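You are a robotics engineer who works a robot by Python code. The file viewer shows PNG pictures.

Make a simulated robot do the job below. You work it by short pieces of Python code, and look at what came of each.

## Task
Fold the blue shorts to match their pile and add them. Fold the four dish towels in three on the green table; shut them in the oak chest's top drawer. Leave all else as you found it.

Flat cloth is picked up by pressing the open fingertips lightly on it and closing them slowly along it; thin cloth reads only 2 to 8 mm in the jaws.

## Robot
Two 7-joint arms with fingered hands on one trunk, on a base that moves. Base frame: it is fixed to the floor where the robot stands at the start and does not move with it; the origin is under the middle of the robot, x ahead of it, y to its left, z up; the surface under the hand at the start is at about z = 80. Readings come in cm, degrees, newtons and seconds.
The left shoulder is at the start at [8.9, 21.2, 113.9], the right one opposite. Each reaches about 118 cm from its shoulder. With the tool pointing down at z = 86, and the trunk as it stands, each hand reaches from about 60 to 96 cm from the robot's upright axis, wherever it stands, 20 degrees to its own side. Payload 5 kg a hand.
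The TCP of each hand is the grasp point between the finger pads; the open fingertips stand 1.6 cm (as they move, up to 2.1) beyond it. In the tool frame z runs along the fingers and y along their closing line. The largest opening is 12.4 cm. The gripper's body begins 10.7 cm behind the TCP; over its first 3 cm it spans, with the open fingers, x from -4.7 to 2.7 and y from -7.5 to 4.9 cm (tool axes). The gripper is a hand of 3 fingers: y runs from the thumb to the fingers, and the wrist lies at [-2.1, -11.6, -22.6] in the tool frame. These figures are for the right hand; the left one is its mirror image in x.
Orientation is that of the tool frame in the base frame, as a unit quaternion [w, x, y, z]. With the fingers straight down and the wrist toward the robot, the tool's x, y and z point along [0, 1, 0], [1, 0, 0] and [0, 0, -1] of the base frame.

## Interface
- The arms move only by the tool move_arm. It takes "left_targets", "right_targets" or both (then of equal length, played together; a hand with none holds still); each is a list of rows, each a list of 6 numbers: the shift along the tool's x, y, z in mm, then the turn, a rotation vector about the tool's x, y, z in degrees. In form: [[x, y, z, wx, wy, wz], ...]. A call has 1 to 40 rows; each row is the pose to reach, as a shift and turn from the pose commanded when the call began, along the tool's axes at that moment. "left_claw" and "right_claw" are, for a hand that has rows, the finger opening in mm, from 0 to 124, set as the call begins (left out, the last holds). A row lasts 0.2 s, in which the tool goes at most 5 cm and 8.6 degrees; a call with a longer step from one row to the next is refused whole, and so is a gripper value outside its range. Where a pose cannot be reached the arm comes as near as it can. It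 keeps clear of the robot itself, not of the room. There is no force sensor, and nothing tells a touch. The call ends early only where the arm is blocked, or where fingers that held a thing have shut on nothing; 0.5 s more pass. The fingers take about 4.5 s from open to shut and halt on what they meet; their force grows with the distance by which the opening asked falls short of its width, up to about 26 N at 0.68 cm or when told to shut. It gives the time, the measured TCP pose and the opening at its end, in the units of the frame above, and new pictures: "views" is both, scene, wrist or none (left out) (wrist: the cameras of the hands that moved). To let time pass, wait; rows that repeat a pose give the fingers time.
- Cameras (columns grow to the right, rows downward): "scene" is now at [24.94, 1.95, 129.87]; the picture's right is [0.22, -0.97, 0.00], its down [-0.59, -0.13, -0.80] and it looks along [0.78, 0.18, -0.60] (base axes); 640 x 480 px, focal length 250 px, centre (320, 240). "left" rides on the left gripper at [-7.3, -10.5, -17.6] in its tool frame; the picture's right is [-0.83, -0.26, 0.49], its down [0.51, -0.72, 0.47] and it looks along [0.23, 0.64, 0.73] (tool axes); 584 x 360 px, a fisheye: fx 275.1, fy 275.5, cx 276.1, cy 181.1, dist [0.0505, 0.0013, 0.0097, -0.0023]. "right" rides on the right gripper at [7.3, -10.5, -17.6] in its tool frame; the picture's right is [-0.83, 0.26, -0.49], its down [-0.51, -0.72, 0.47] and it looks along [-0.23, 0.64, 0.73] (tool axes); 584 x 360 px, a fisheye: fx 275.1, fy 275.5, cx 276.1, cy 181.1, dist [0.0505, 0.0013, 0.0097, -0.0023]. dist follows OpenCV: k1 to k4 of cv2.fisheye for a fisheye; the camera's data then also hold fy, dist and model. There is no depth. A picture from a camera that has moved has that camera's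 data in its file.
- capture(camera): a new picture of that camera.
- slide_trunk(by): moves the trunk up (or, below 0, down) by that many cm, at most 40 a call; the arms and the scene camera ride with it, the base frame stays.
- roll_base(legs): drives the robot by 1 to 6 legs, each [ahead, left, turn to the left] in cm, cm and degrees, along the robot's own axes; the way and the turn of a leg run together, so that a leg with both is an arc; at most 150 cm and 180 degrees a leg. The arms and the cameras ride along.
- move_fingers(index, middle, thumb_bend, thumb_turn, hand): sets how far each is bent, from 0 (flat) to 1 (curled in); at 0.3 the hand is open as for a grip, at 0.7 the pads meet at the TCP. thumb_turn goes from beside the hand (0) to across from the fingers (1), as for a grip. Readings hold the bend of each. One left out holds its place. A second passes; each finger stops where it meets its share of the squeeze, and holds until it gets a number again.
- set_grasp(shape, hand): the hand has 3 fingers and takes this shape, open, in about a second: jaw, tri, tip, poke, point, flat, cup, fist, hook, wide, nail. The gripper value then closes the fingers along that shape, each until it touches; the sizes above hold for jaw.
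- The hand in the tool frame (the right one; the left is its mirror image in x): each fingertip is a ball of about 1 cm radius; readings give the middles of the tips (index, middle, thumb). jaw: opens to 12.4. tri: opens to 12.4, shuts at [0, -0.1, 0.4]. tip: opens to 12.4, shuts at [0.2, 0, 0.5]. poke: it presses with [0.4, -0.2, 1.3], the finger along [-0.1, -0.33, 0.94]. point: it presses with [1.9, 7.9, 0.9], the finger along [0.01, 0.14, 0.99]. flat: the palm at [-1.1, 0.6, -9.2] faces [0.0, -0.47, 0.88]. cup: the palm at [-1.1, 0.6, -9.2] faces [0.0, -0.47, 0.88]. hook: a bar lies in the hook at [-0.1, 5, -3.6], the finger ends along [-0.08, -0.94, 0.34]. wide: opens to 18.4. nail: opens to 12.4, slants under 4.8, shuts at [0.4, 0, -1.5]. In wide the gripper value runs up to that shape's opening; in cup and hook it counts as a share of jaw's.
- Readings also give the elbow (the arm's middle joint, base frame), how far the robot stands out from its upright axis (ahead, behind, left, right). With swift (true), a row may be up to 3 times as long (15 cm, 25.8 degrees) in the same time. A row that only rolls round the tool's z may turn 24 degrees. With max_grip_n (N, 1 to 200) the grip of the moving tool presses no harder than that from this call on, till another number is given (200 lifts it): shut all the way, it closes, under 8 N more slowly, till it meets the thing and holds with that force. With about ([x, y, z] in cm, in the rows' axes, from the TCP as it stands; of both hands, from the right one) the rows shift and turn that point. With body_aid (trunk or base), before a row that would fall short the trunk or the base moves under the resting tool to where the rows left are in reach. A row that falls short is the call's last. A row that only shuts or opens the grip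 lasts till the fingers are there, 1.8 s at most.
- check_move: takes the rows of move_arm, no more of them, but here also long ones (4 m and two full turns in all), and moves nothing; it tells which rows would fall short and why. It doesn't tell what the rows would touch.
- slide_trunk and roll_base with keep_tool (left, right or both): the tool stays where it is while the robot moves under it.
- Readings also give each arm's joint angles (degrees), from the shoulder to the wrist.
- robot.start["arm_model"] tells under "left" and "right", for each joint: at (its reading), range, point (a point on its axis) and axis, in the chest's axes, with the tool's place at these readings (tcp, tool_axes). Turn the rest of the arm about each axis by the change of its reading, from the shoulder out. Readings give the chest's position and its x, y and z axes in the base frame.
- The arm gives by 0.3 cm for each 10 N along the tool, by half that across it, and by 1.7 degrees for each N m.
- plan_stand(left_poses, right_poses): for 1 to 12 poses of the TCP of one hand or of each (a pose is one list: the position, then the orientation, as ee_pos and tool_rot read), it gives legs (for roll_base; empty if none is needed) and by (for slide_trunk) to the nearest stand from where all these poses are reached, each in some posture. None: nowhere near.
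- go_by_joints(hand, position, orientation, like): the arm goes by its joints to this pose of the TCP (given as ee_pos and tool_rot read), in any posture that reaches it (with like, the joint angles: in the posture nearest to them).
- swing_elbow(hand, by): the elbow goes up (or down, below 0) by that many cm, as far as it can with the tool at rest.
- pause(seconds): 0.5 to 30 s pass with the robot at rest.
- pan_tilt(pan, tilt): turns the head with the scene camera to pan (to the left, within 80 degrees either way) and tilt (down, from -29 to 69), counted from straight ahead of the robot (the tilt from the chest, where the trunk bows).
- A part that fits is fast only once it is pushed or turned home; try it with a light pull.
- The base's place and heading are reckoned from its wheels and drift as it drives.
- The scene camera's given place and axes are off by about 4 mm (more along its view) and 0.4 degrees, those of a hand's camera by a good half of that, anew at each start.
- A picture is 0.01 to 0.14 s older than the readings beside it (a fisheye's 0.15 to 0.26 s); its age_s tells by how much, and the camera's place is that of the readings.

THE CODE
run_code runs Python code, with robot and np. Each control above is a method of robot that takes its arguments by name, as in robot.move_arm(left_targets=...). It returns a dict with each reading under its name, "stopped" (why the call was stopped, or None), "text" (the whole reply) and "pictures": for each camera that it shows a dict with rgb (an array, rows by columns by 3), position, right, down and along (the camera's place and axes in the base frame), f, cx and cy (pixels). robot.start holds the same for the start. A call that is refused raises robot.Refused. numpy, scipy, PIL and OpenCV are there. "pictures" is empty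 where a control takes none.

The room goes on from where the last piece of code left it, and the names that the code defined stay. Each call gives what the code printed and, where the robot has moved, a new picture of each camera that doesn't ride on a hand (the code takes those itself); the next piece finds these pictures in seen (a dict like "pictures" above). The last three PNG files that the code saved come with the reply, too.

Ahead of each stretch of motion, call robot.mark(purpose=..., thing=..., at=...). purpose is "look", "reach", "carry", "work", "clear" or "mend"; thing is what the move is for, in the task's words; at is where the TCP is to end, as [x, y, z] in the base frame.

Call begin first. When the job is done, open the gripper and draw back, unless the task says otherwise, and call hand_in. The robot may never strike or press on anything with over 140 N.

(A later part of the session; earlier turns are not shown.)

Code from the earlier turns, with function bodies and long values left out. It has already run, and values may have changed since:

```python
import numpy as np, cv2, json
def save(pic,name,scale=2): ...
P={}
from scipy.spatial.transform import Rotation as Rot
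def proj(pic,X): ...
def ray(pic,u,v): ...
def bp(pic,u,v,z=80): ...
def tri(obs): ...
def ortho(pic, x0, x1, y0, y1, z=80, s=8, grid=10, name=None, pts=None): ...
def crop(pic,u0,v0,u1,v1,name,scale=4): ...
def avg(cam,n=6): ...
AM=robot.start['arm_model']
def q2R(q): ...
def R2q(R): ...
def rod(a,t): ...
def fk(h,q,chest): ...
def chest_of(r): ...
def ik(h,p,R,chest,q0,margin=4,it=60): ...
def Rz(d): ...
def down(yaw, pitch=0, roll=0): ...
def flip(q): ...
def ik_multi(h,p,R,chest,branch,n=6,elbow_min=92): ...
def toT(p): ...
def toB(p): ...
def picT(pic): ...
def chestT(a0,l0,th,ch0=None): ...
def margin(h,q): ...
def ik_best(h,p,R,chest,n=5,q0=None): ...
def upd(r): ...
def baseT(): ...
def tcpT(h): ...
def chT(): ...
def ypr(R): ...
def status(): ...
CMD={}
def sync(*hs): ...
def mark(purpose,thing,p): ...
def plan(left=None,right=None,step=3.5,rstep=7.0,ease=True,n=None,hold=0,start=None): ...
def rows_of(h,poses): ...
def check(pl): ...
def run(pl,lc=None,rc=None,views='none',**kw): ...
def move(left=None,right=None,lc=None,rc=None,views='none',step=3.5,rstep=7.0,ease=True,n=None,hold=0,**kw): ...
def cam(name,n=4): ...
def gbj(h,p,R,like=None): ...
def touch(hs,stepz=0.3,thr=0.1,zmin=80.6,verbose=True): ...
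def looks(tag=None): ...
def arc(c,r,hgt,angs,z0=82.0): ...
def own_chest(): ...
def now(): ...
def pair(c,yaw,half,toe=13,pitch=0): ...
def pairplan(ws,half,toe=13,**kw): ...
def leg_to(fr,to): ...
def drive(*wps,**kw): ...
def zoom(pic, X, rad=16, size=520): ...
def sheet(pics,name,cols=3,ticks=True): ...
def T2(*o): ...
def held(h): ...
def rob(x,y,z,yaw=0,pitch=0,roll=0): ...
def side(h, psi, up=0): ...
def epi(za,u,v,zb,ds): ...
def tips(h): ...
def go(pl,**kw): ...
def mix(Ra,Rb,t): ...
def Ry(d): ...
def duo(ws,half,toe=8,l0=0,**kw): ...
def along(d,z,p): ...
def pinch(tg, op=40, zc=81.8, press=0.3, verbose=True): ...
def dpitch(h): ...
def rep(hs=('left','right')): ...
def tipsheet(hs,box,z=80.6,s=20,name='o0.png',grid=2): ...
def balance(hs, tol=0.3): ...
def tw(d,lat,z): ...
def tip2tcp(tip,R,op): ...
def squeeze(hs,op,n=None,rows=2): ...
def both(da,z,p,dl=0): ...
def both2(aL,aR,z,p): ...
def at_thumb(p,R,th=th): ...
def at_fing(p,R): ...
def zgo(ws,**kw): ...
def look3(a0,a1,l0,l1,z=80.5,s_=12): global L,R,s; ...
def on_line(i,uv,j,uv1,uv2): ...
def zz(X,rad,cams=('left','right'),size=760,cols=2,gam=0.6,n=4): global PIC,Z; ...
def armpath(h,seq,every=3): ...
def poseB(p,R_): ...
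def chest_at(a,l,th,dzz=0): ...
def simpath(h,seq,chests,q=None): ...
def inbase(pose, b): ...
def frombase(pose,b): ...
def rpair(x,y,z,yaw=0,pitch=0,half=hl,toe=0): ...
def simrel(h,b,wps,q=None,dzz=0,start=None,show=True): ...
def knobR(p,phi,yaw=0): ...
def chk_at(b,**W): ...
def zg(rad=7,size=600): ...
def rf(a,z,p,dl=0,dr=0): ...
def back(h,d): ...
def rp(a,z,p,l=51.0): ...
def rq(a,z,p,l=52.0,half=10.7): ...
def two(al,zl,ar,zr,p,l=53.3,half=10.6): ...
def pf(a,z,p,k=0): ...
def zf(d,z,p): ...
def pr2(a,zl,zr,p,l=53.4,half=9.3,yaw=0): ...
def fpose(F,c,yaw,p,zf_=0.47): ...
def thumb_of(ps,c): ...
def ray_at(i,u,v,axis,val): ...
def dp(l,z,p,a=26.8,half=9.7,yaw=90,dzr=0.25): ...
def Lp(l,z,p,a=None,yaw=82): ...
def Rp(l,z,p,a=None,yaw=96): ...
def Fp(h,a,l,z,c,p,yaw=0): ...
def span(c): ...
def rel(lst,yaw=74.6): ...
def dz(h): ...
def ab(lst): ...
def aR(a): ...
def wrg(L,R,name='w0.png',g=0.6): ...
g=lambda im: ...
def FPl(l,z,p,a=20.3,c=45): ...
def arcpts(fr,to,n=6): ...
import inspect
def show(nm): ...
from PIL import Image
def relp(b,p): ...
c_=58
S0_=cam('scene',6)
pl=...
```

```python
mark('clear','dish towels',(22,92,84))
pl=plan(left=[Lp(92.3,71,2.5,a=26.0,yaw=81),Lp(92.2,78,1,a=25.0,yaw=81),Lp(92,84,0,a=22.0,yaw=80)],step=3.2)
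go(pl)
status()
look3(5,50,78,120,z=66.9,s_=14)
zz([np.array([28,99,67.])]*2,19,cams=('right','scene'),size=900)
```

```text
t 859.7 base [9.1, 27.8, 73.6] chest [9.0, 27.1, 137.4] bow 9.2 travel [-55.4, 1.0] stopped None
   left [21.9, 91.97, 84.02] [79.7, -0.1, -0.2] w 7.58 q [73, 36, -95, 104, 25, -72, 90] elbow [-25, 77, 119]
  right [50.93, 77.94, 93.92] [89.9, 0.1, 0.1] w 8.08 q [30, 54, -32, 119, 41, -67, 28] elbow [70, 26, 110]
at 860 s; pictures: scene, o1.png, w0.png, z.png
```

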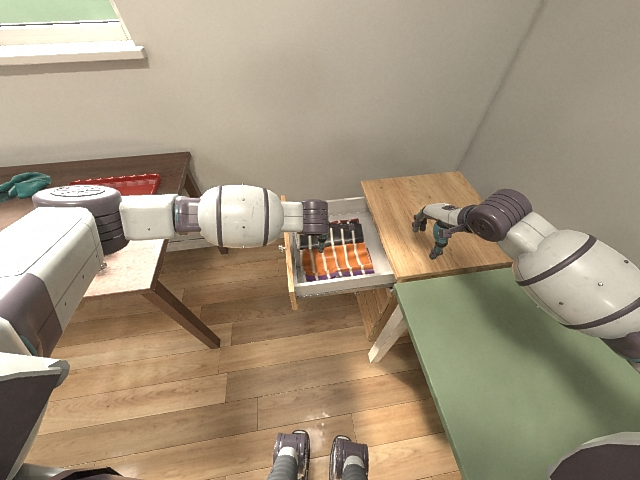

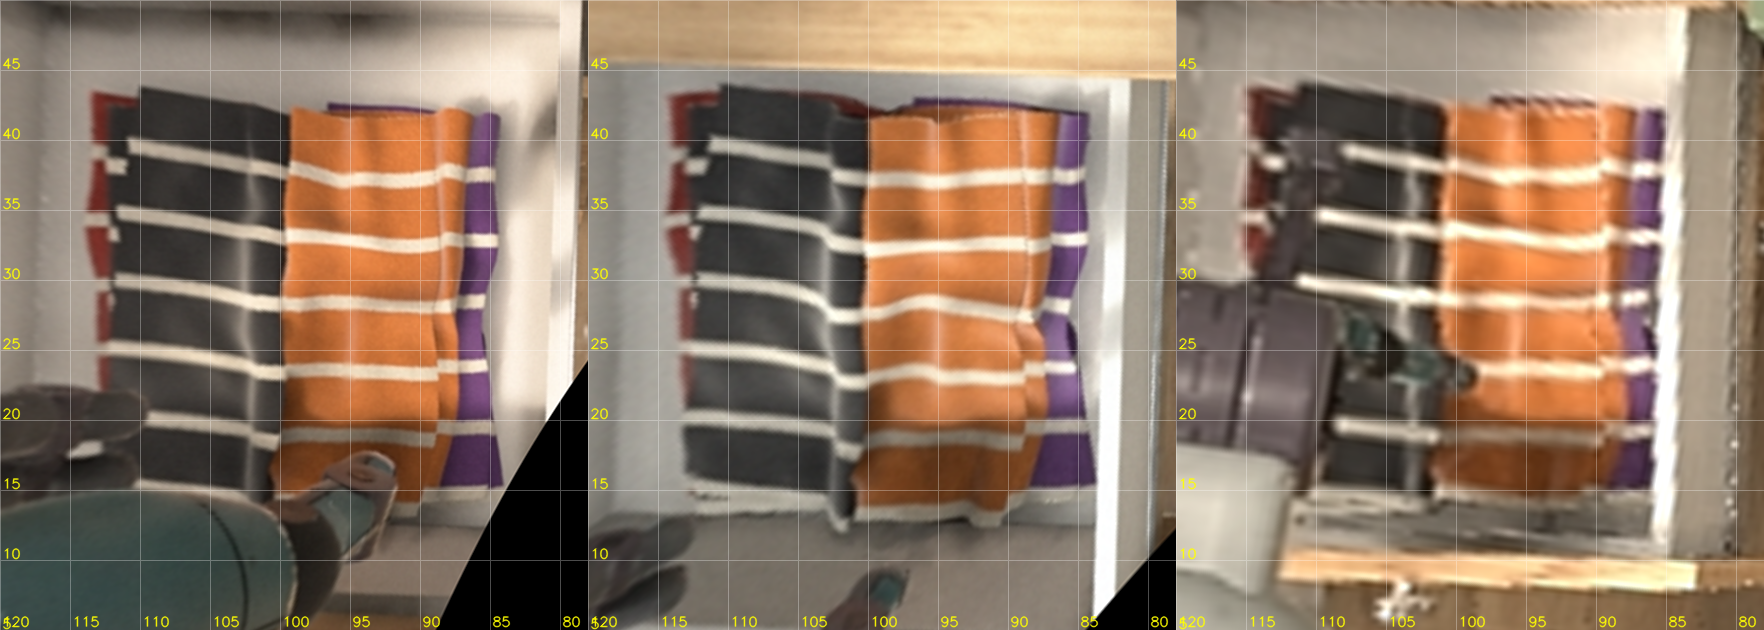

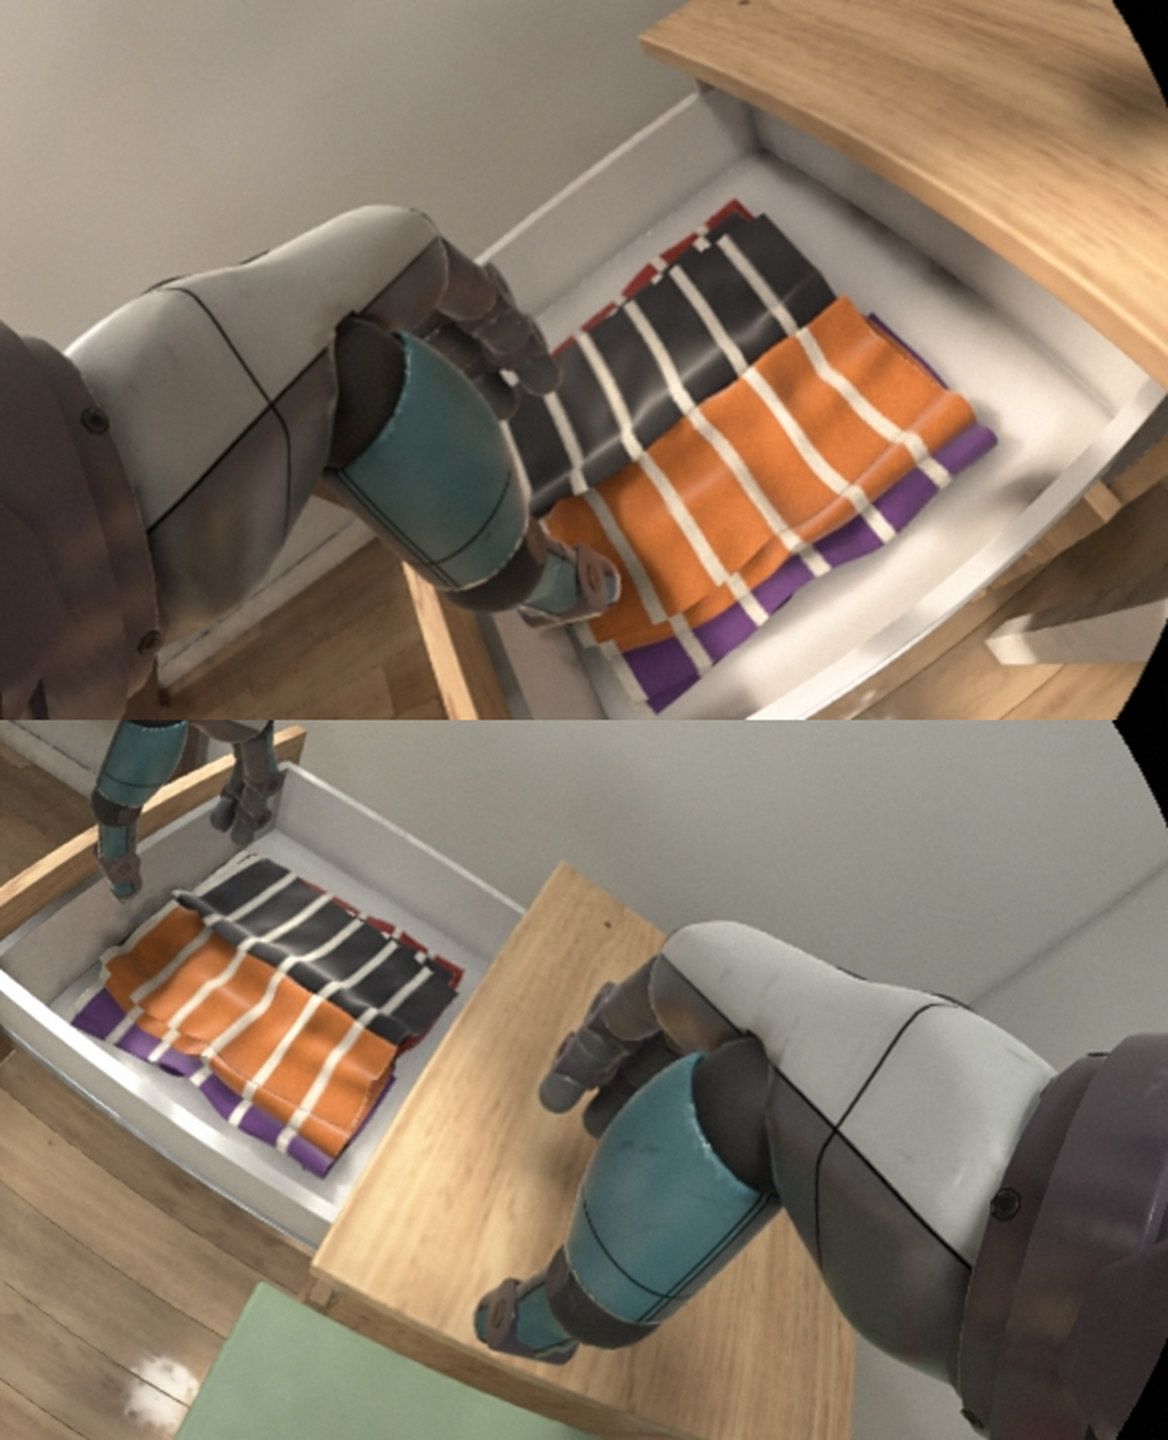

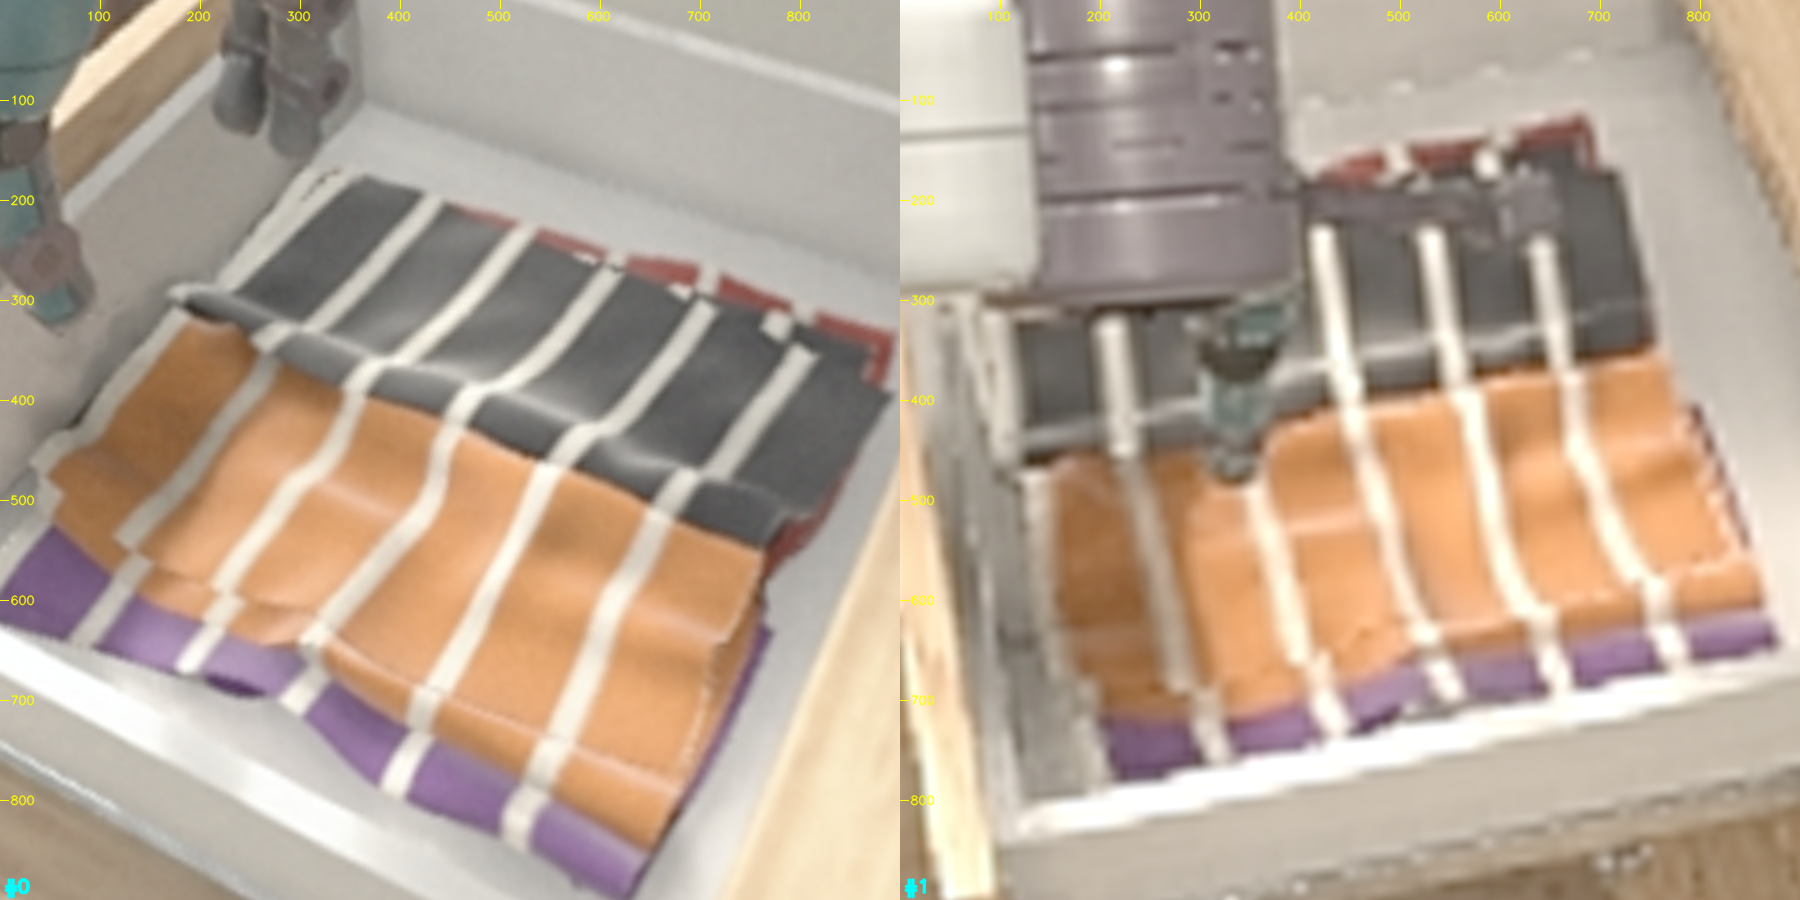

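```python
P['drAll']=cam('right'); P['drAllL']=cam('left')
ims=[ortho(cam(c),0,54,70,128,z=zt_,s=11,grid=5) for c,zt_ in (('left',78.3),('left',80.3),('right',80.3))]
Image.fromarray(np.hstack(ims)).save('o2.png')
def pushR(tilt,yaw=88.2,pitch=0):
    R0=down(yaw,pitch)
    # turn about the tool's y so that the fingers point toward +a
    for sg in (1,-1):
        Rr_=R0@Rot.from_rotvec([0,np.radians(sg*tilt),0]).as_matrix()
        if Rr_[0,2]>0: return Rr_
for tilt,yaw_ in ((50,88),(60,88),(55,75)):
    Rq=pushR(tilt,yaw_)
    print(tilt,yaw_,np.round(Rq[:,2],2))
    W_=[(np.array([14,91.5,86.]),pushR(tilt*0.4,(80+yaw_)/2)),(np.array([4.5,91,83.]),pushR(tilt*0.85,yaw_)),(np.array([3.5,91,76.]),Rq),(np.array([5.5,91,72.]),Rq),(np.array([25,90.4,72.]),Rq),(np.array([46,89.8,72.]),Rq)]
    pl=plan(left=W_,step=3.5)
    print(len(pl['left']),check(pl)[:500])
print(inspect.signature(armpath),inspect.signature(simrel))
```

```text
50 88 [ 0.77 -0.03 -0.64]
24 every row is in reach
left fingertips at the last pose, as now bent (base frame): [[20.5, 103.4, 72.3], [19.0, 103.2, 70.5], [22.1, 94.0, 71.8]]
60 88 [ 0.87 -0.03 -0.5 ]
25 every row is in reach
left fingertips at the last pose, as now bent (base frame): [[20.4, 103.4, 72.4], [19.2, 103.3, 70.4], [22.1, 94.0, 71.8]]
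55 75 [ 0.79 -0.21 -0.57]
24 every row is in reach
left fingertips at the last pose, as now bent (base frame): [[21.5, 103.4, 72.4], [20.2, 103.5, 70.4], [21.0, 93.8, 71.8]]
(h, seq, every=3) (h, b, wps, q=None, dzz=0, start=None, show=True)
at 860 s; pictures: scene, o2.png
```

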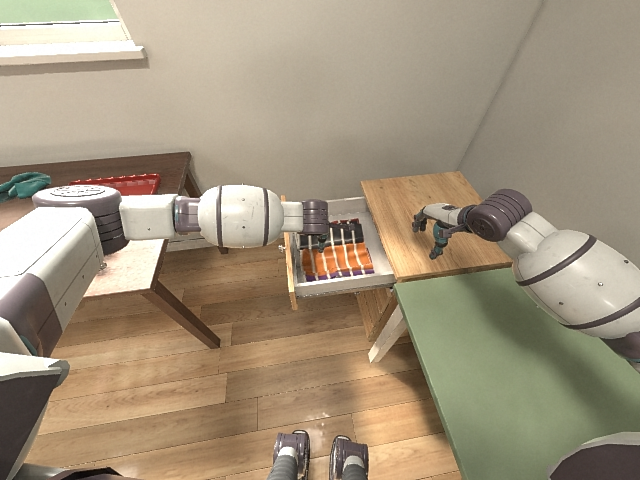

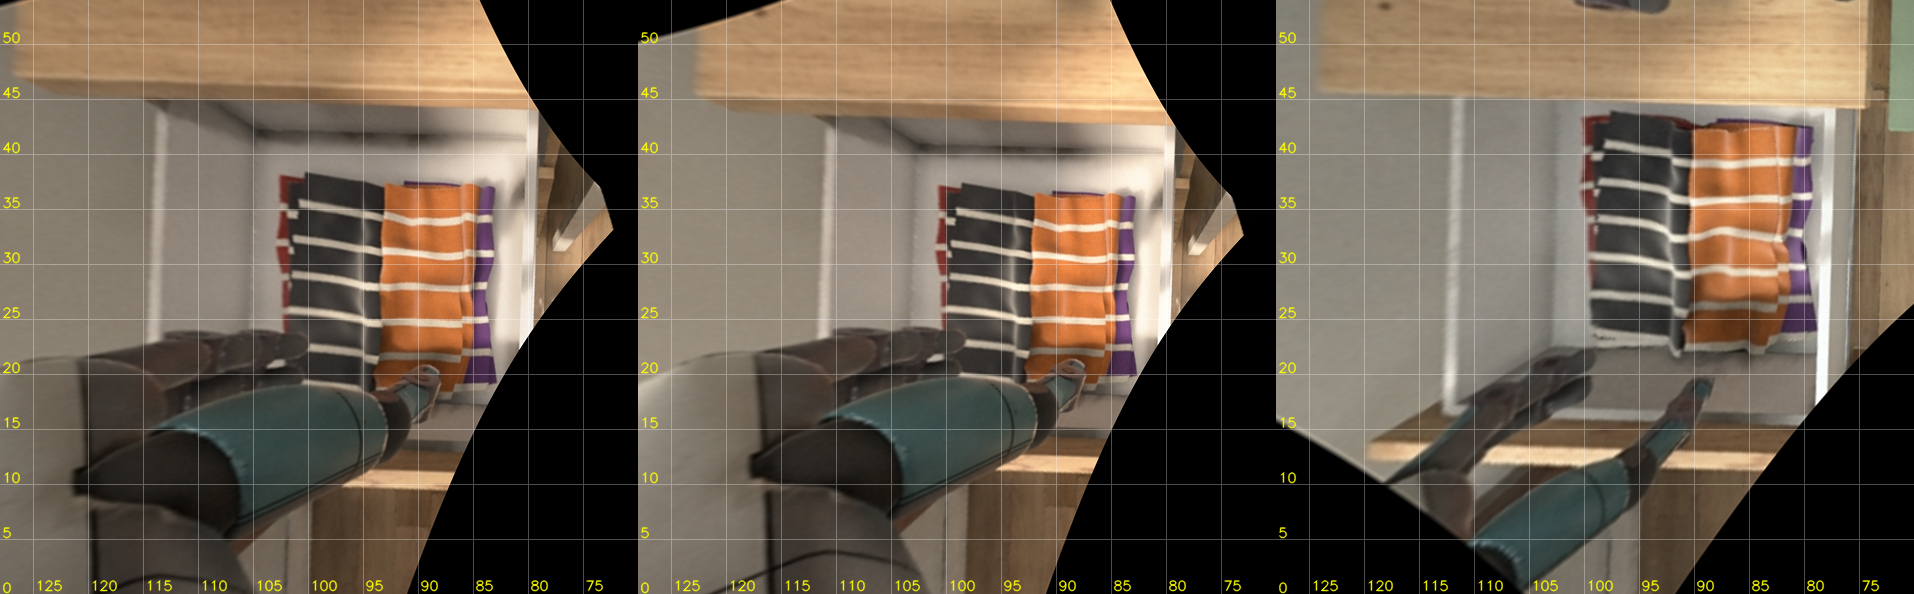

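```python
sync()
Rq=pushR(68,88.2)
W_=[(np.array([14,92,85.5]),pushR(22,83)),(np.array([6.0,92,83.5]),pushR(45,86)),(np.array([3.5,92,77.5]),pushR(62,88)),(np.array([4.0,92,73.3]),Rq),(np.array([6.0,92,72.2]),Rq)]
pl=plan(left=W_,step=3.0,rstep=6.5)
print(len(pl['left']))
try:
    armpath('left',plan(left=W_+[(np.array([46,90.8,72.2]),Rq)],step=3.0)['left'])
except Exception as e: print('ap',e)
print(check(plan(left=W_+[(np.array([46.8,90.8,72.2]),Rq)],step=3.5))[:300])
```

```text
14
left 0 e 0.0 [72, 38, -94, 106, 25, -70, 91] elbow [-26, 77, 119] wrist [16, 81, 107]
left 3 e 0.0 [66, 53, -90, 111, 22, -50, 99] elbow [-38, 71, 120] wrist [3, 82, 106]
left 6 e 0.0 [52, 63, -80, 108, 9, -22, 116] elbow [-45, 63, 119] wrist [-10, 82, 100]
left 9 e 0.0 [18, 54, -45, 93, -13, 5, 131] elbow [-44, 52, 107] wrist [-18, 81, 87]
left 12 e 0.0 [16, 42, -39, 81, -15, 14, 127] elbow [-38, 50, 100] wrist [-14, 81, 79]
left 15 e 0.0 [20, 36, -43, 81, -16, 8, 127] elbow [-33, 52, 98] wrist [-5, 81, 79]
left 18 e 0.0 [24, 29, -47, 79, -18, 2, 126] elbow [-27, 54, 96] wrist [3, 81, 79]
left 21 e 0.0 [27, 21, -48, 75, -19, -1, 124] elbow [-20, 55, 94] wrist [12, 80, 79]
left 24 e 0.0 [29, 12, -48, 68, -22, -3, 122] elbow [-13, 55, 93] wrist [21, 80, 79]
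left 26 e 0.0 [30, 9, -48, 65, -23, -3, 121] elbow [-10, 55, 93] wrist [24, 80, 79]
every row is in reach
left fingertips at the last pose, as now bent (base frame): [[20.8, 104.8, 72.7], [19.9, 104.7, 70.4], [22.7, 95.4, 71.9]]
at 860 s; pictures: scene
```

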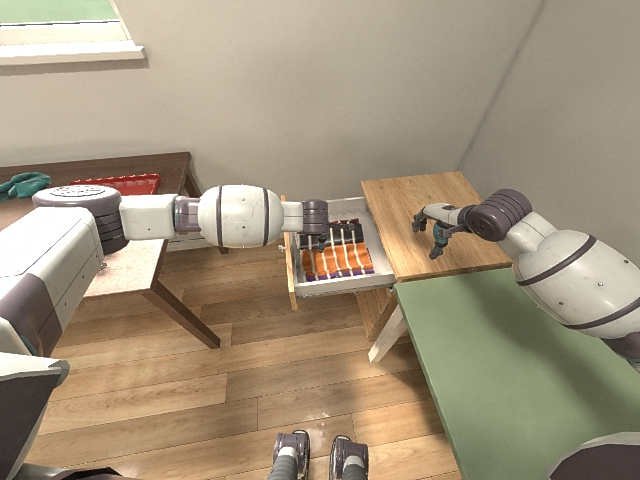

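```python
print([j['range'] for j in (AM['left']['joints'] if isinstance(AM['left'],dict) and 'joints' in AM['left'] else [])] or AM['left'])
def pushR2(tilt,yaw=88.2,turn=0):
    return Rz(turn)@pushR(tilt,yaw)
Rq=pushR2(68,88.2,14)
print(np.round(Rq,2))
W_=[(np.array([14,92,85.5]),pushR2(22,83,3)),(np.array([6.0,92,83.5]),pushR2(45,86,9)),(np.array([3.5,92,77.5]),pushR2(62,88,13)),(np.array([4.0,92,73.3]),Rq),(np.array([6.0,92,72.2]),Rq)]
full=plan(left=W_+[(np.array([46.8,90.8,72.2]),Rq)],step=3.2)
armpath('left',full['left'])
print(check(full)[:200])
```

```text
{'at': [50.98, 53.65, 5.89, 125.18, 52.93, -96.59, 24.42], 'range': [[-66.0, 170.0], [-23.0, 147.0], [-147.0, 147.0], [2.0, 144.0], [-164.0, 164.0], [-115.0, 115.0], [-172.0, 172.0]], 'point': [[2.0, 12.79, 0.0], [2.0, 21.17, 0.0], [8.61, 32.73, -5.36], [26.05, 59.92, -14.89], [31.3, 56.56, -1.71], [37.13, 44.12, 24.99], [42.31, 44.09, 23.14]], 'axis': [[0.0, -1.0, 0.0], [0.6296, 0.0, 0.7769], [-0.4604, -0.8054, 0.3732], [0.6871, -0.5895, -0.4247], [-0.1942, 0.4143, -0.8892], [-0.1444, -0.9086, -0.3918], [-0.9416, 0.0045, 0.3368]], 'slides': [False, False, False, False, False, False, False], 'tcp': [59.19, 41.89, 12.5], 'tool_axes': [[0.0057, 1.0, 0.0027], [0.8356, -0.0063, 0.5493], [0.5493, -0.0009, -0.8356]]}
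[[-0.37 -0.21  0.91]
 [-0.08  0.98  0.2 ]
 [-0.93  0.   -0.37]]
left 0 e 0.0 [72, 38, -94, 106, 25, -70, 91] elbow [-26, 77, 119] wrist [16, 81, 107]
left 3 e 0.0 [66, 52, -89, 112, 21, -53, 101] elbow [-37, 71, 119] wrist [4, 81, 106]
left 6 e 0.0 [52, 62, -81, 112, 3, -33, 123] elbow [-45, 63, 119] wrist [-8, 80, 100]
left 9 e 0.0 [20, 57, -51, 102, -36, -16, 159] elbow [-46, 53, 110] wrist [-14, 77, 89]
left 12 e 0.0 [3, 30, -20, 88, -64, 6, 165] elbow [-33, 41, 95] wrist [-12, 76, 79]
left 15 e 0.0 [12, 31, -35, 87, -62, -6, 168] elbow [-31, 46, 95] wrist [-3, 76, 79]
left 18 e 0.0 [19, 26, -45, 84, -57, -14, 164] elbow [-26, 50, 94] wrist [6, 76, 79]
left 21 e 0.0 [24, 19, -50, 79, -55, -19, 161] elbow [-19, 52, 93] wrist [15, 75, 79]
left 24 e 0.0 [27, 10, -51, 71, -57, -21, 160] elbow [-11, 53, 93] wrist [25, 75, 79]
left 26 e 0.0 [29, 6, -51, 67, -58, -21, 160] elbow [-8, 53, 93] wrist [28, 75, 79]
every row is in reach
left fingertips at the last pose, as now bent (base frame): [[19.7, 104.5, 72.7], [18.9, 104.2, 70.4], [23.8, 95.9, 71.9]]
at 860 s; pictures: scene
```

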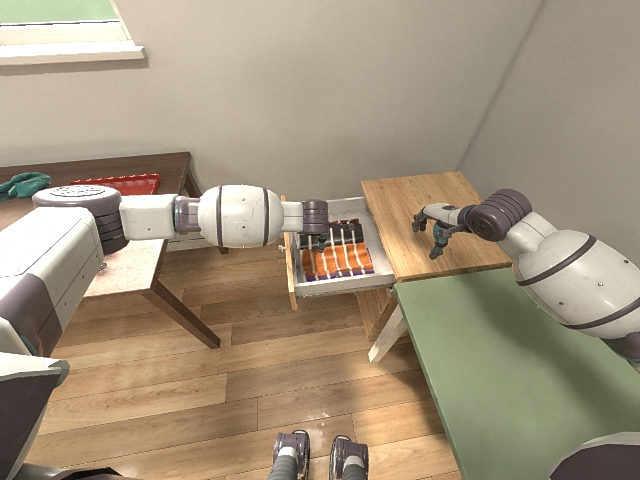

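```python
Rq=pushR(60,88.2)
W_=[(np.array([14,92,85.5]),pushR(20,83)),(np.array([6.0,92,83.5]),pushR(40,86)),(np.array([3.6,92,77.5]),pushR(55,88)),(np.array([4.2,92,73.3]),Rq),(np.array([6.0,92,72.2]),Rq)]
pl=plan(left=W_,step=2.9,rstep=6.0)
mark('reach',"oak chest's top drawer",(6.0,92,72.2))
go(pl,lc=0)
status(); print(tips('left'))
zz([np.array([9,95,72.]),np.array([12,92,72.])],[12,16][0],cams=('left','scene'),size=760)
```

```text
t 863.0 base [9.1, 27.8, 73.6] chest [9.0, 27.1, 137.4] bow 9.0 travel [-55.4, 1.0] stopped None
   left [6.05, 91.99, 72.17] [88.2, 0.0, -59.9] w 0.0 q [19, 47, -46, 86, -14, 6, 127] elbow [-41, 52, 104]
  right [50.93, 77.96, 93.93] [89.9, 0.1, -0.0] w 8.08 q [30, 54, -32, 118, 41, -67, 28] elbow [70, 26, 110]
[[ 6.91036255 92.58793485 72.68788938]
 [ 5.45521038 92.19310722 70.63395576]
 [ 6.14767661 91.46104032 72.06876187]]
at 863 s; pictures: scene, z.png
```

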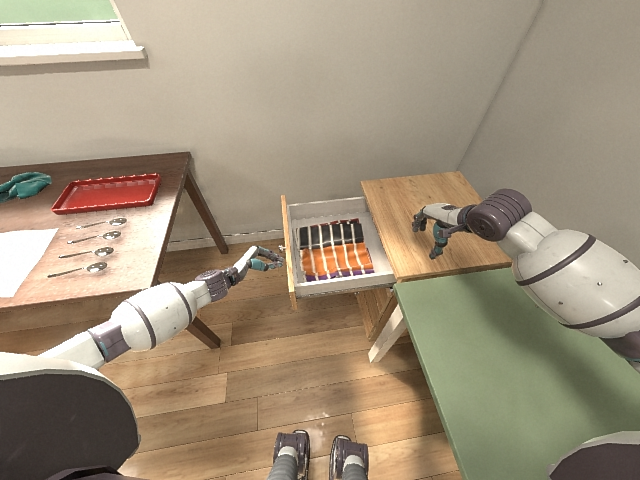

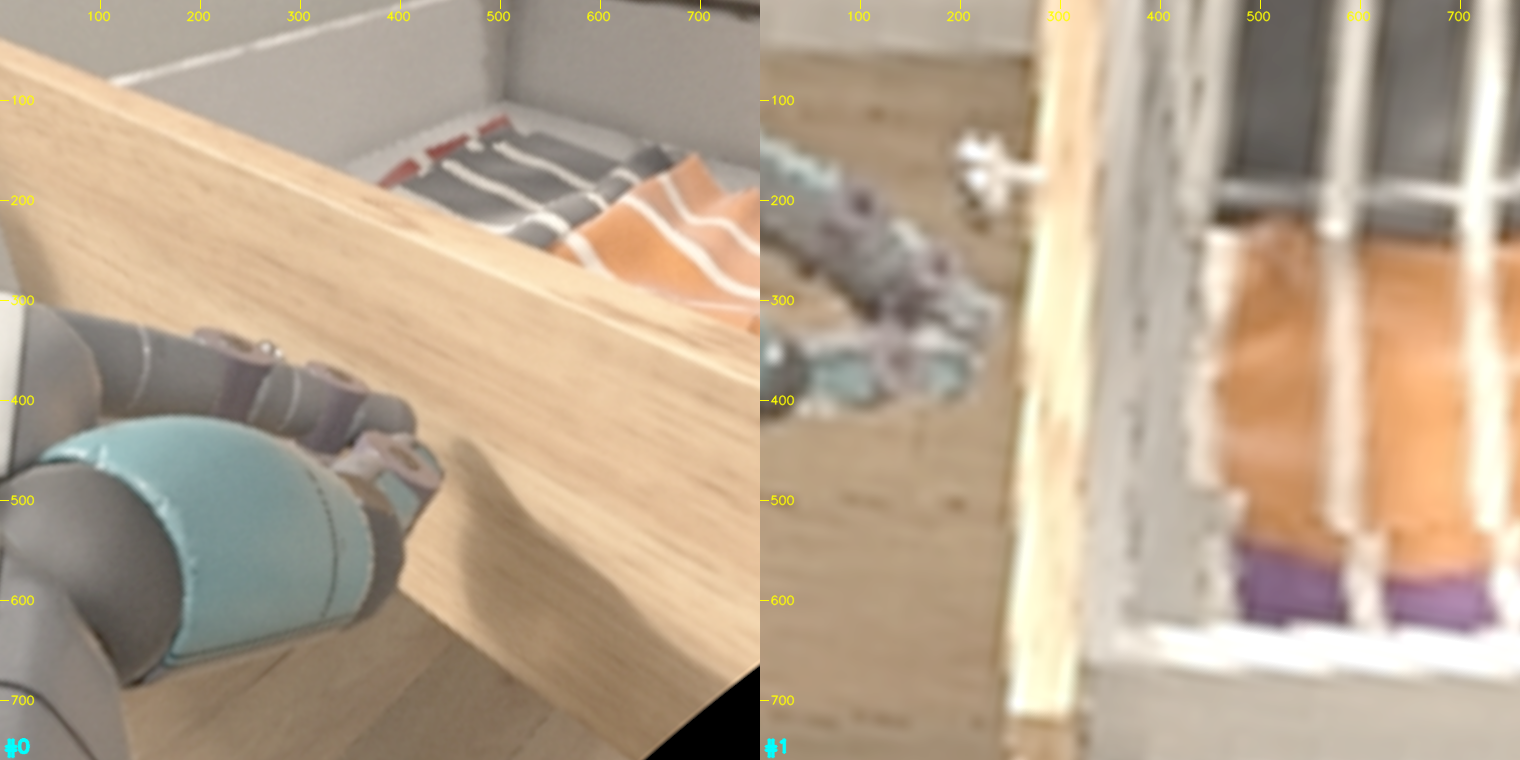

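```python
mark('work',"oak chest's top drawer",(45.8,90.8,72.2))
aa=[6.5,7.1,7.7,8.4,9.3,10.5,12.0]+list(np.arange(14,38.1,2.0))+[39.7,41.1,42.2,42.9,43.2]
pl={'left':[(np.array([a1,92-0.031*(a1-6),72.2]),Rq) for a1 in aa]}
print(len(aa))
go(pl)
status(); print(tips('left')); print(np.round(tcpT('left')[0]-CMD['left'][0],2))
zz([np.array([44,92,73.]),np.array([44,85,76.]),np.array([44,80,76.])],14,cams=('left','scene','right'),size=640,cols=3)
```

```text
25
  dev left [-0.67  0.31 -0.05]
t 868.8 base [9.1, 27.8, 73.6] chest [8.9, 27.2, 137.4] bow 9.2 travel [-55.4, 1.0] stopped None
   left [42.53, 91.16, 72.15] [88.5, 0.1, -60.0] w 0.0 q [35, 16, -59, 72, -19, -14, 125] elbow [-15, 59, 96]
  right [50.82, 77.96, 93.96] [89.9, 0.1, -0.0] w 8.08 q [31, 54, -32, 119, 41, -67, 28] elbow [70, 26, 110]
[[43.17319269 91.5706796  72.8024152 ]
 [42.09042852 91.66215645 70.50723465]
 [42.67576776 90.0843022  71.94506425]]
[-0.67  0.31 -0.05]
at 869 s; pictures: scene, z.png
```

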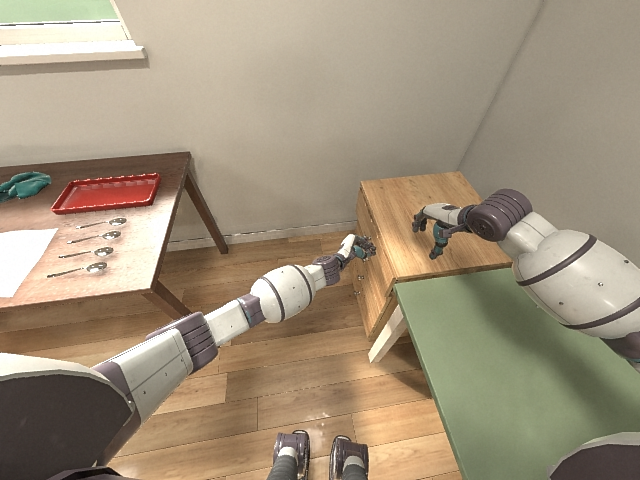

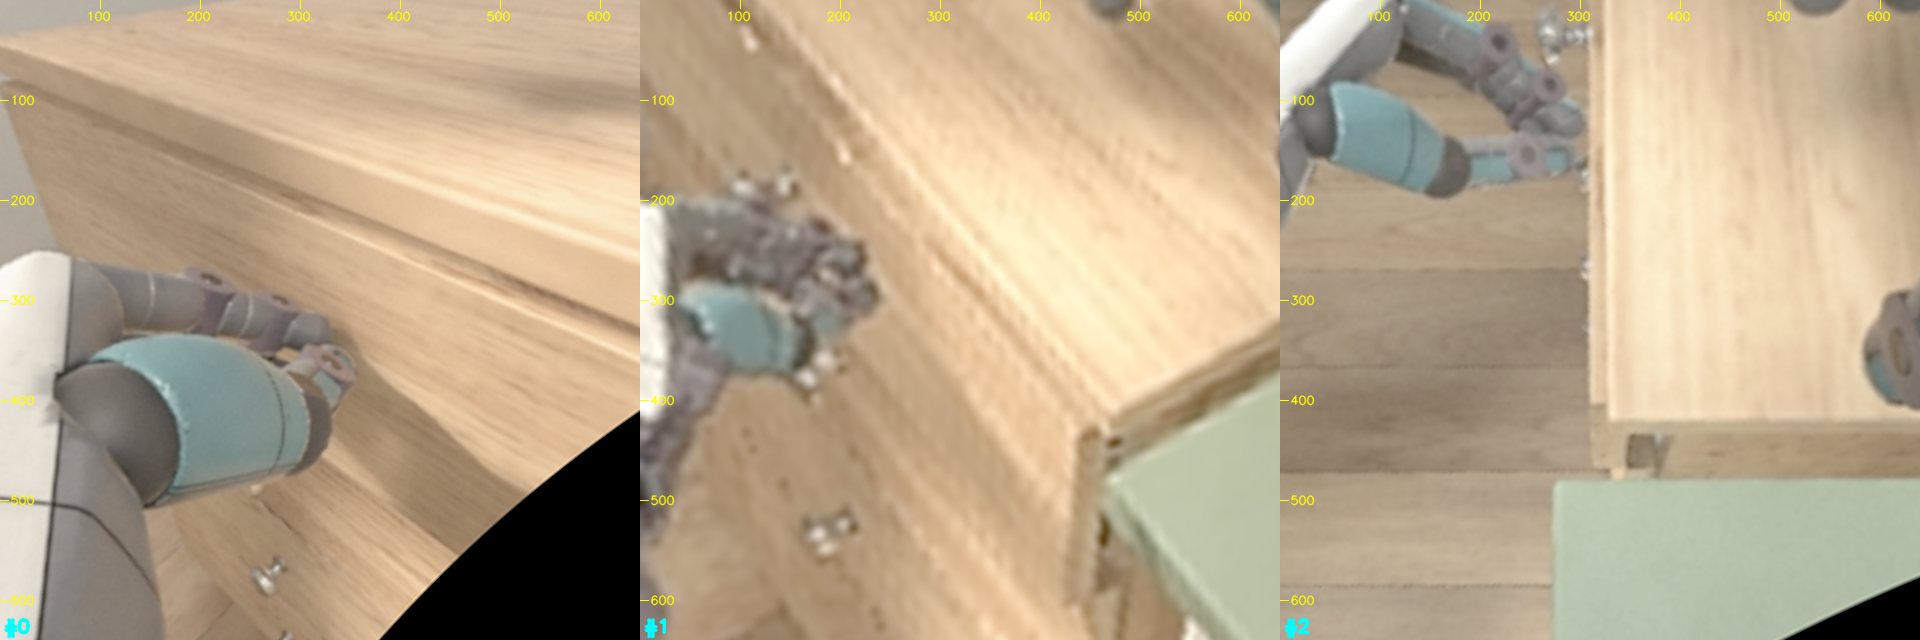

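```python
pl={'left':[(np.array([a1,92-0.031*(a1-6),72.2]),Rq) for a1 in (43.7,44.3,44.9,45.4,45.7,45.7)]}
go(pl)
status(); print(tips('left')); print(np.round(tcpT('left')[0]-CMD['left'][0],2))
zz([np.array([45,92,73.]),np.array([46,80,74.]),np.array([46,77,76.])],9,cams=('left','scene','right'),size=640,cols=3)
```

```text
dev left [-1.23  0.49 -0.01]
t 870.1 base [9.1, 27.8, 73.6] chest [8.7, 27.2, 137.4] bow 9.2 travel [-55.4, 1.0] stopped None
   left [44.47, 91.26, 72.19] [88.7, 0.2, -59.9] w 0.06 q [35, 14, -58, 70, -19, -15, 124] elbow [-13, 59, 96]
  right [50.69, 77.99, 94.01] [90.0, 0.1, -0.1] w 8.08 q [31, 54, -32, 119, 41, -67, 28] elbow [70, 26, 110]
[[45.21273629 91.43223694 72.87017167]
 [44.02211126 91.76536047 70.54843939]
 [44.55861671 90.10919721 71.91074816]]
[-1.23  0.49 -0.01]
at 870 s; pictures: scene, z.png
```

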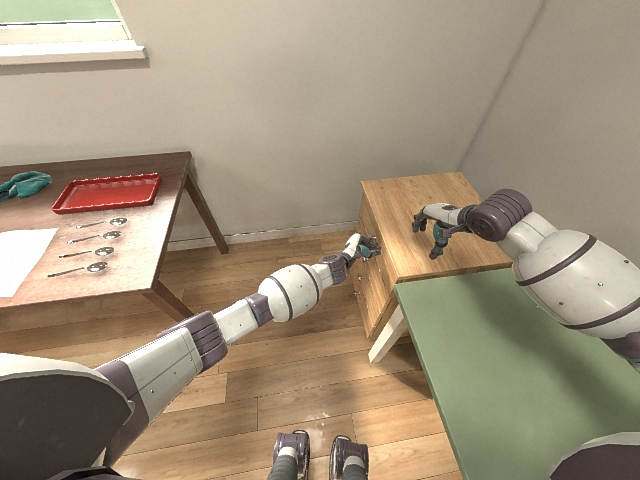

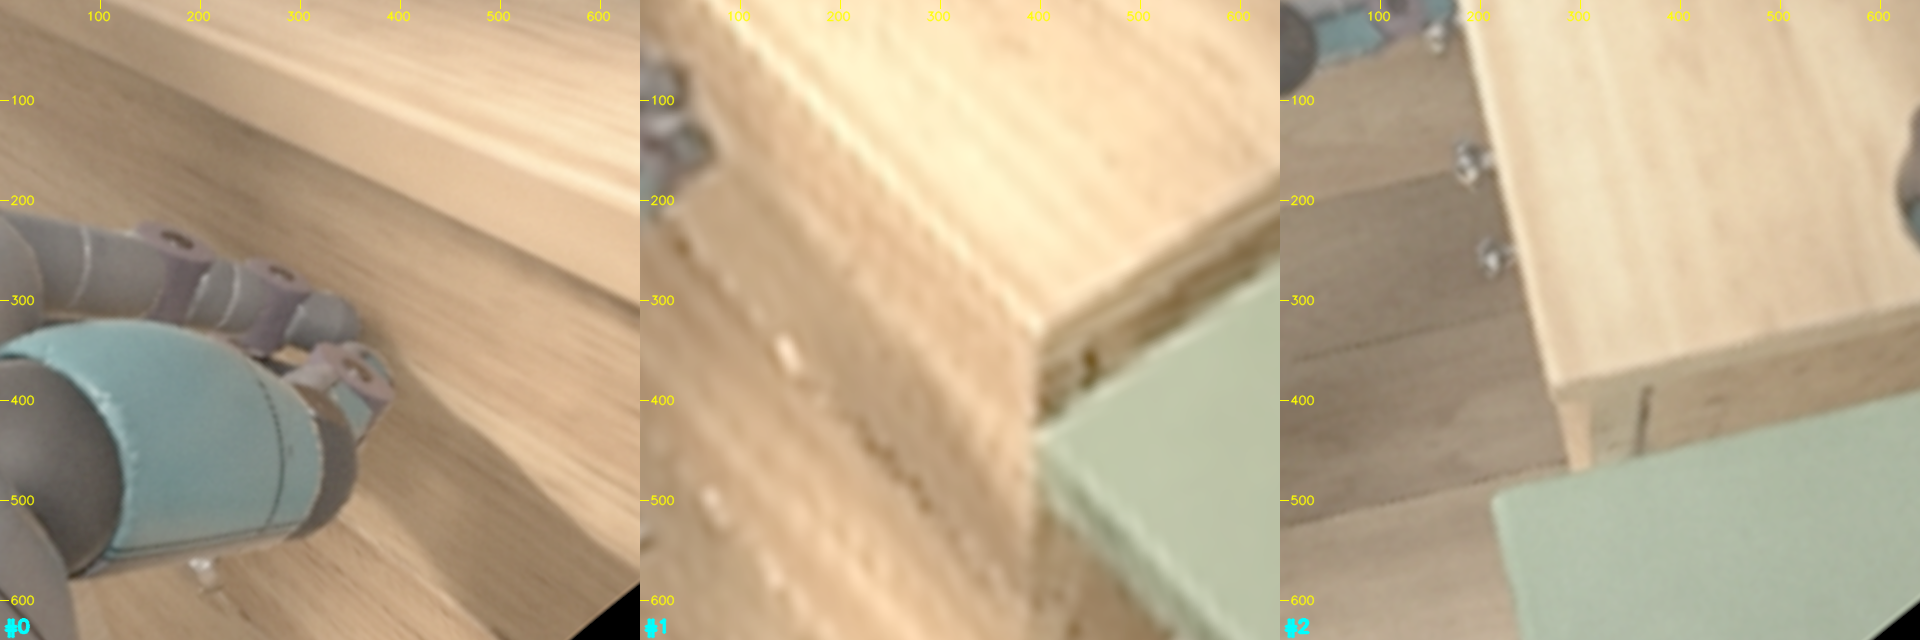

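```python
mark('clear',"oak chest's top drawer",(18,86,90))
pl=plan(left=[(np.array([42.0,90.9,72.4]),Rq),(np.array([34,90.5,75.5]),pushR(54,87)),(np.array([25,88.5,83]),pushR(38,84)),(np.array([18,86,90]),pushR(22,80))],step=3.0,rstep=5)
print(len(pl['left']))
go(pl,lc=80)
sync(); status()
zz([np.array([46,97,66.]),np.array([46,90,62.]),np.array([46,77,76.])],[26][0],cams=('left','scene','right'),size=640,cols=3)
Image.open('z.png').save('z0.png')
zz([np.array([46,77,76.]),np.array([46,80,70.])],8,cams=('right','left'),size=700)
```

```text
14
t 873.4 base [9.1, 27.8, 73.6] chest [9.0, 27.2, 137.4] bow 9.1 travel [-55.4, 1.0] stopped None
   left [18.08, 85.99, 89.93] [80.3, -0.1, -21.8] w 7.99 q [64, 52, -85, 120, 22, -58, 98] elbow [-37, 71, 119]
  right [50.95, 77.96, 93.87] [89.9, 0.1, 0.1] w 8.08 q [30, 54, -32, 119, 41, -67, 28] elbow [70, 26, 110]
at 873 s; pictures: scene, z0.png, z.png
```

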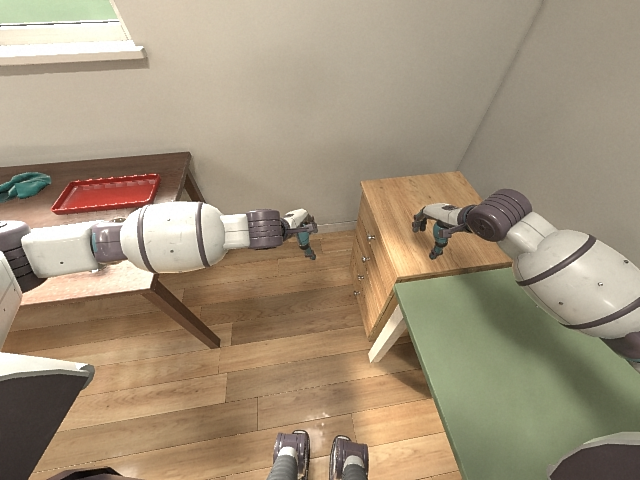

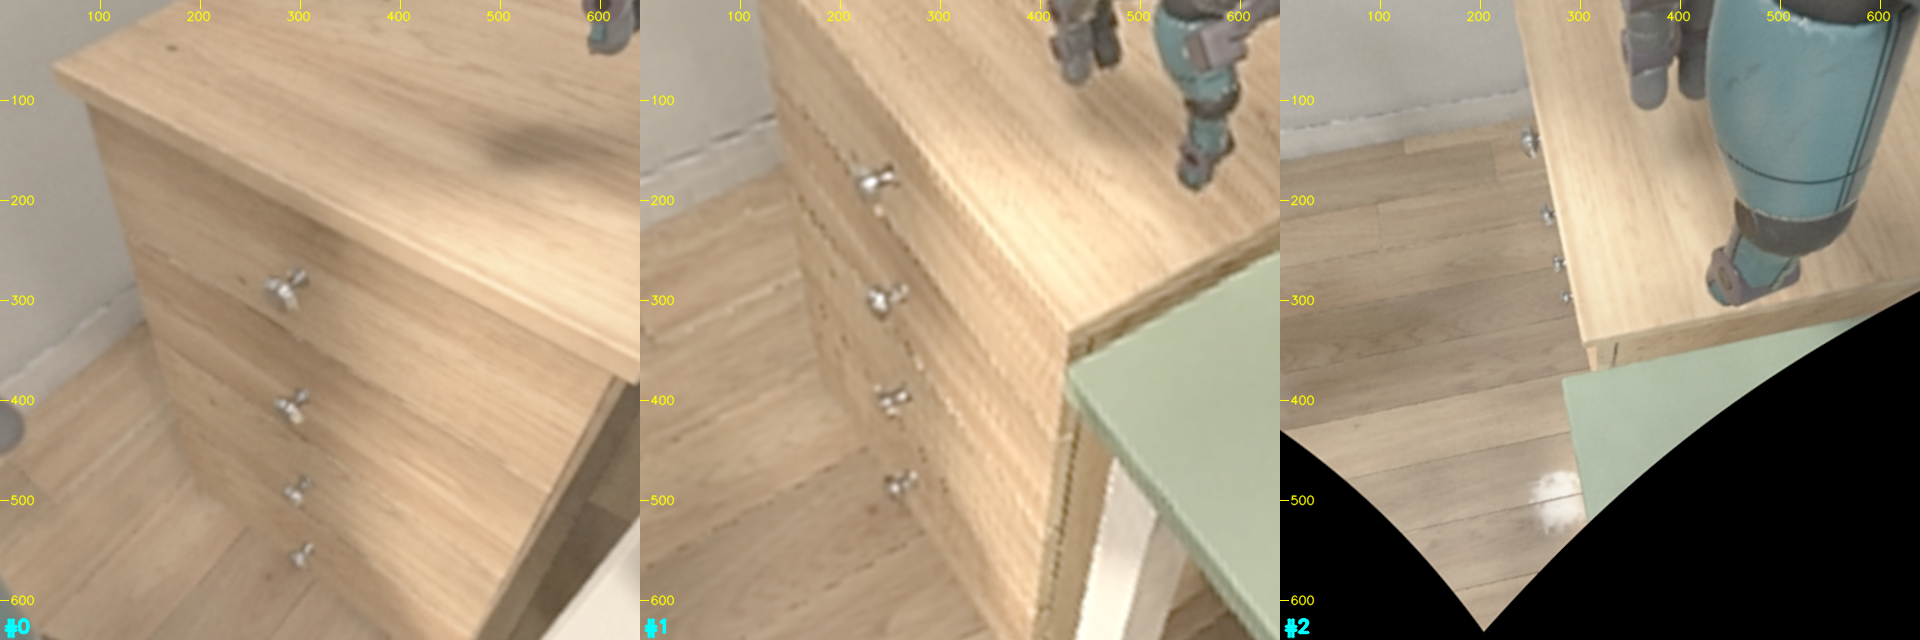

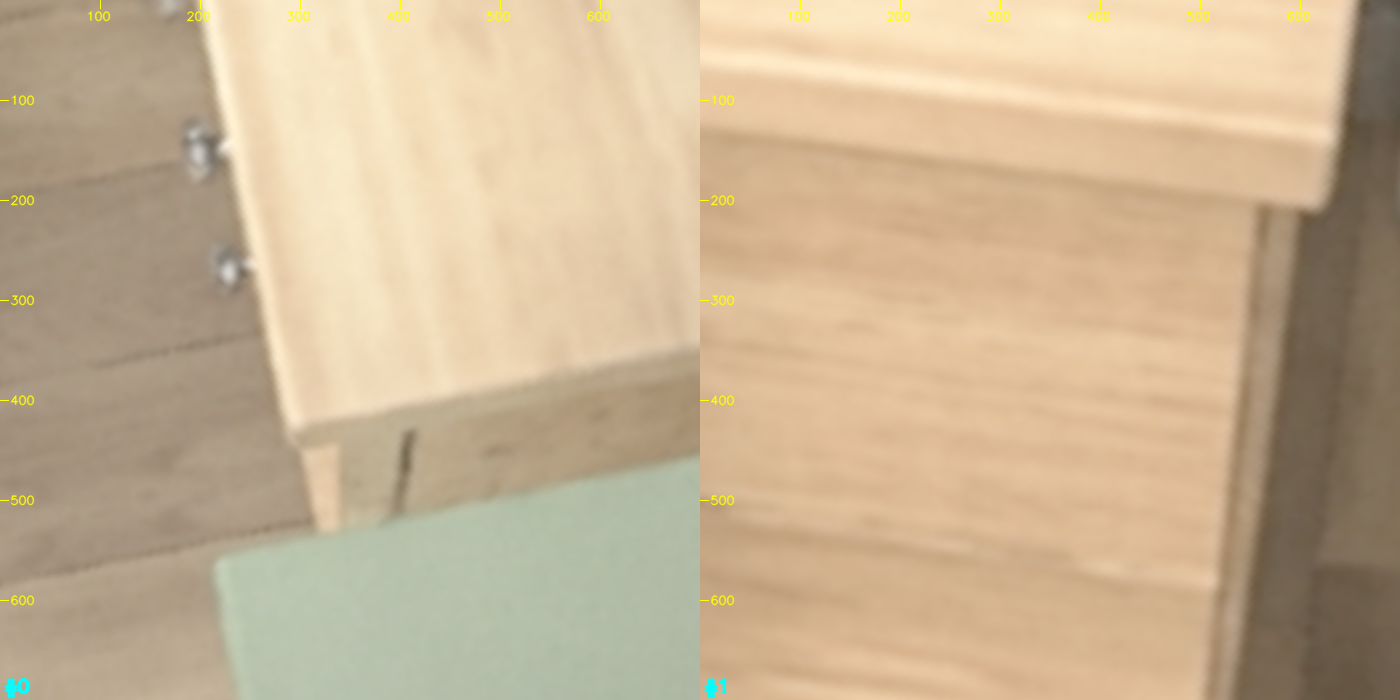

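```python
S0_=cam('scene',6)
im_=Image.fromarray(S0_['rgb']).crop((0,140,240,320)).resize((1200,900),Image.LANCZOS); im_.save('z1.png')
status(); print(now())
```

```text
t 873.4 base [9.1, 27.8, 73.6] chest [9.0, 27.2, 137.4] bow 9.1 travel [-55.4, 1.0] stopped None
   left [18.08, 85.99, 89.93] [80.3, -0.1, -21.8] w 7.99 q [64, 52, -85, 120, 22, -58, 98] elbow [-37, 71, 119]
  right [50.95, 77.96, 93.87] [89.9, 0.1, 0.1] w 8.08 q [30, 54, -32, 119, 41, -67, 28] elbow [70, 26, 110]
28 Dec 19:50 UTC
None
at 873 s; pictures: z1.png
```

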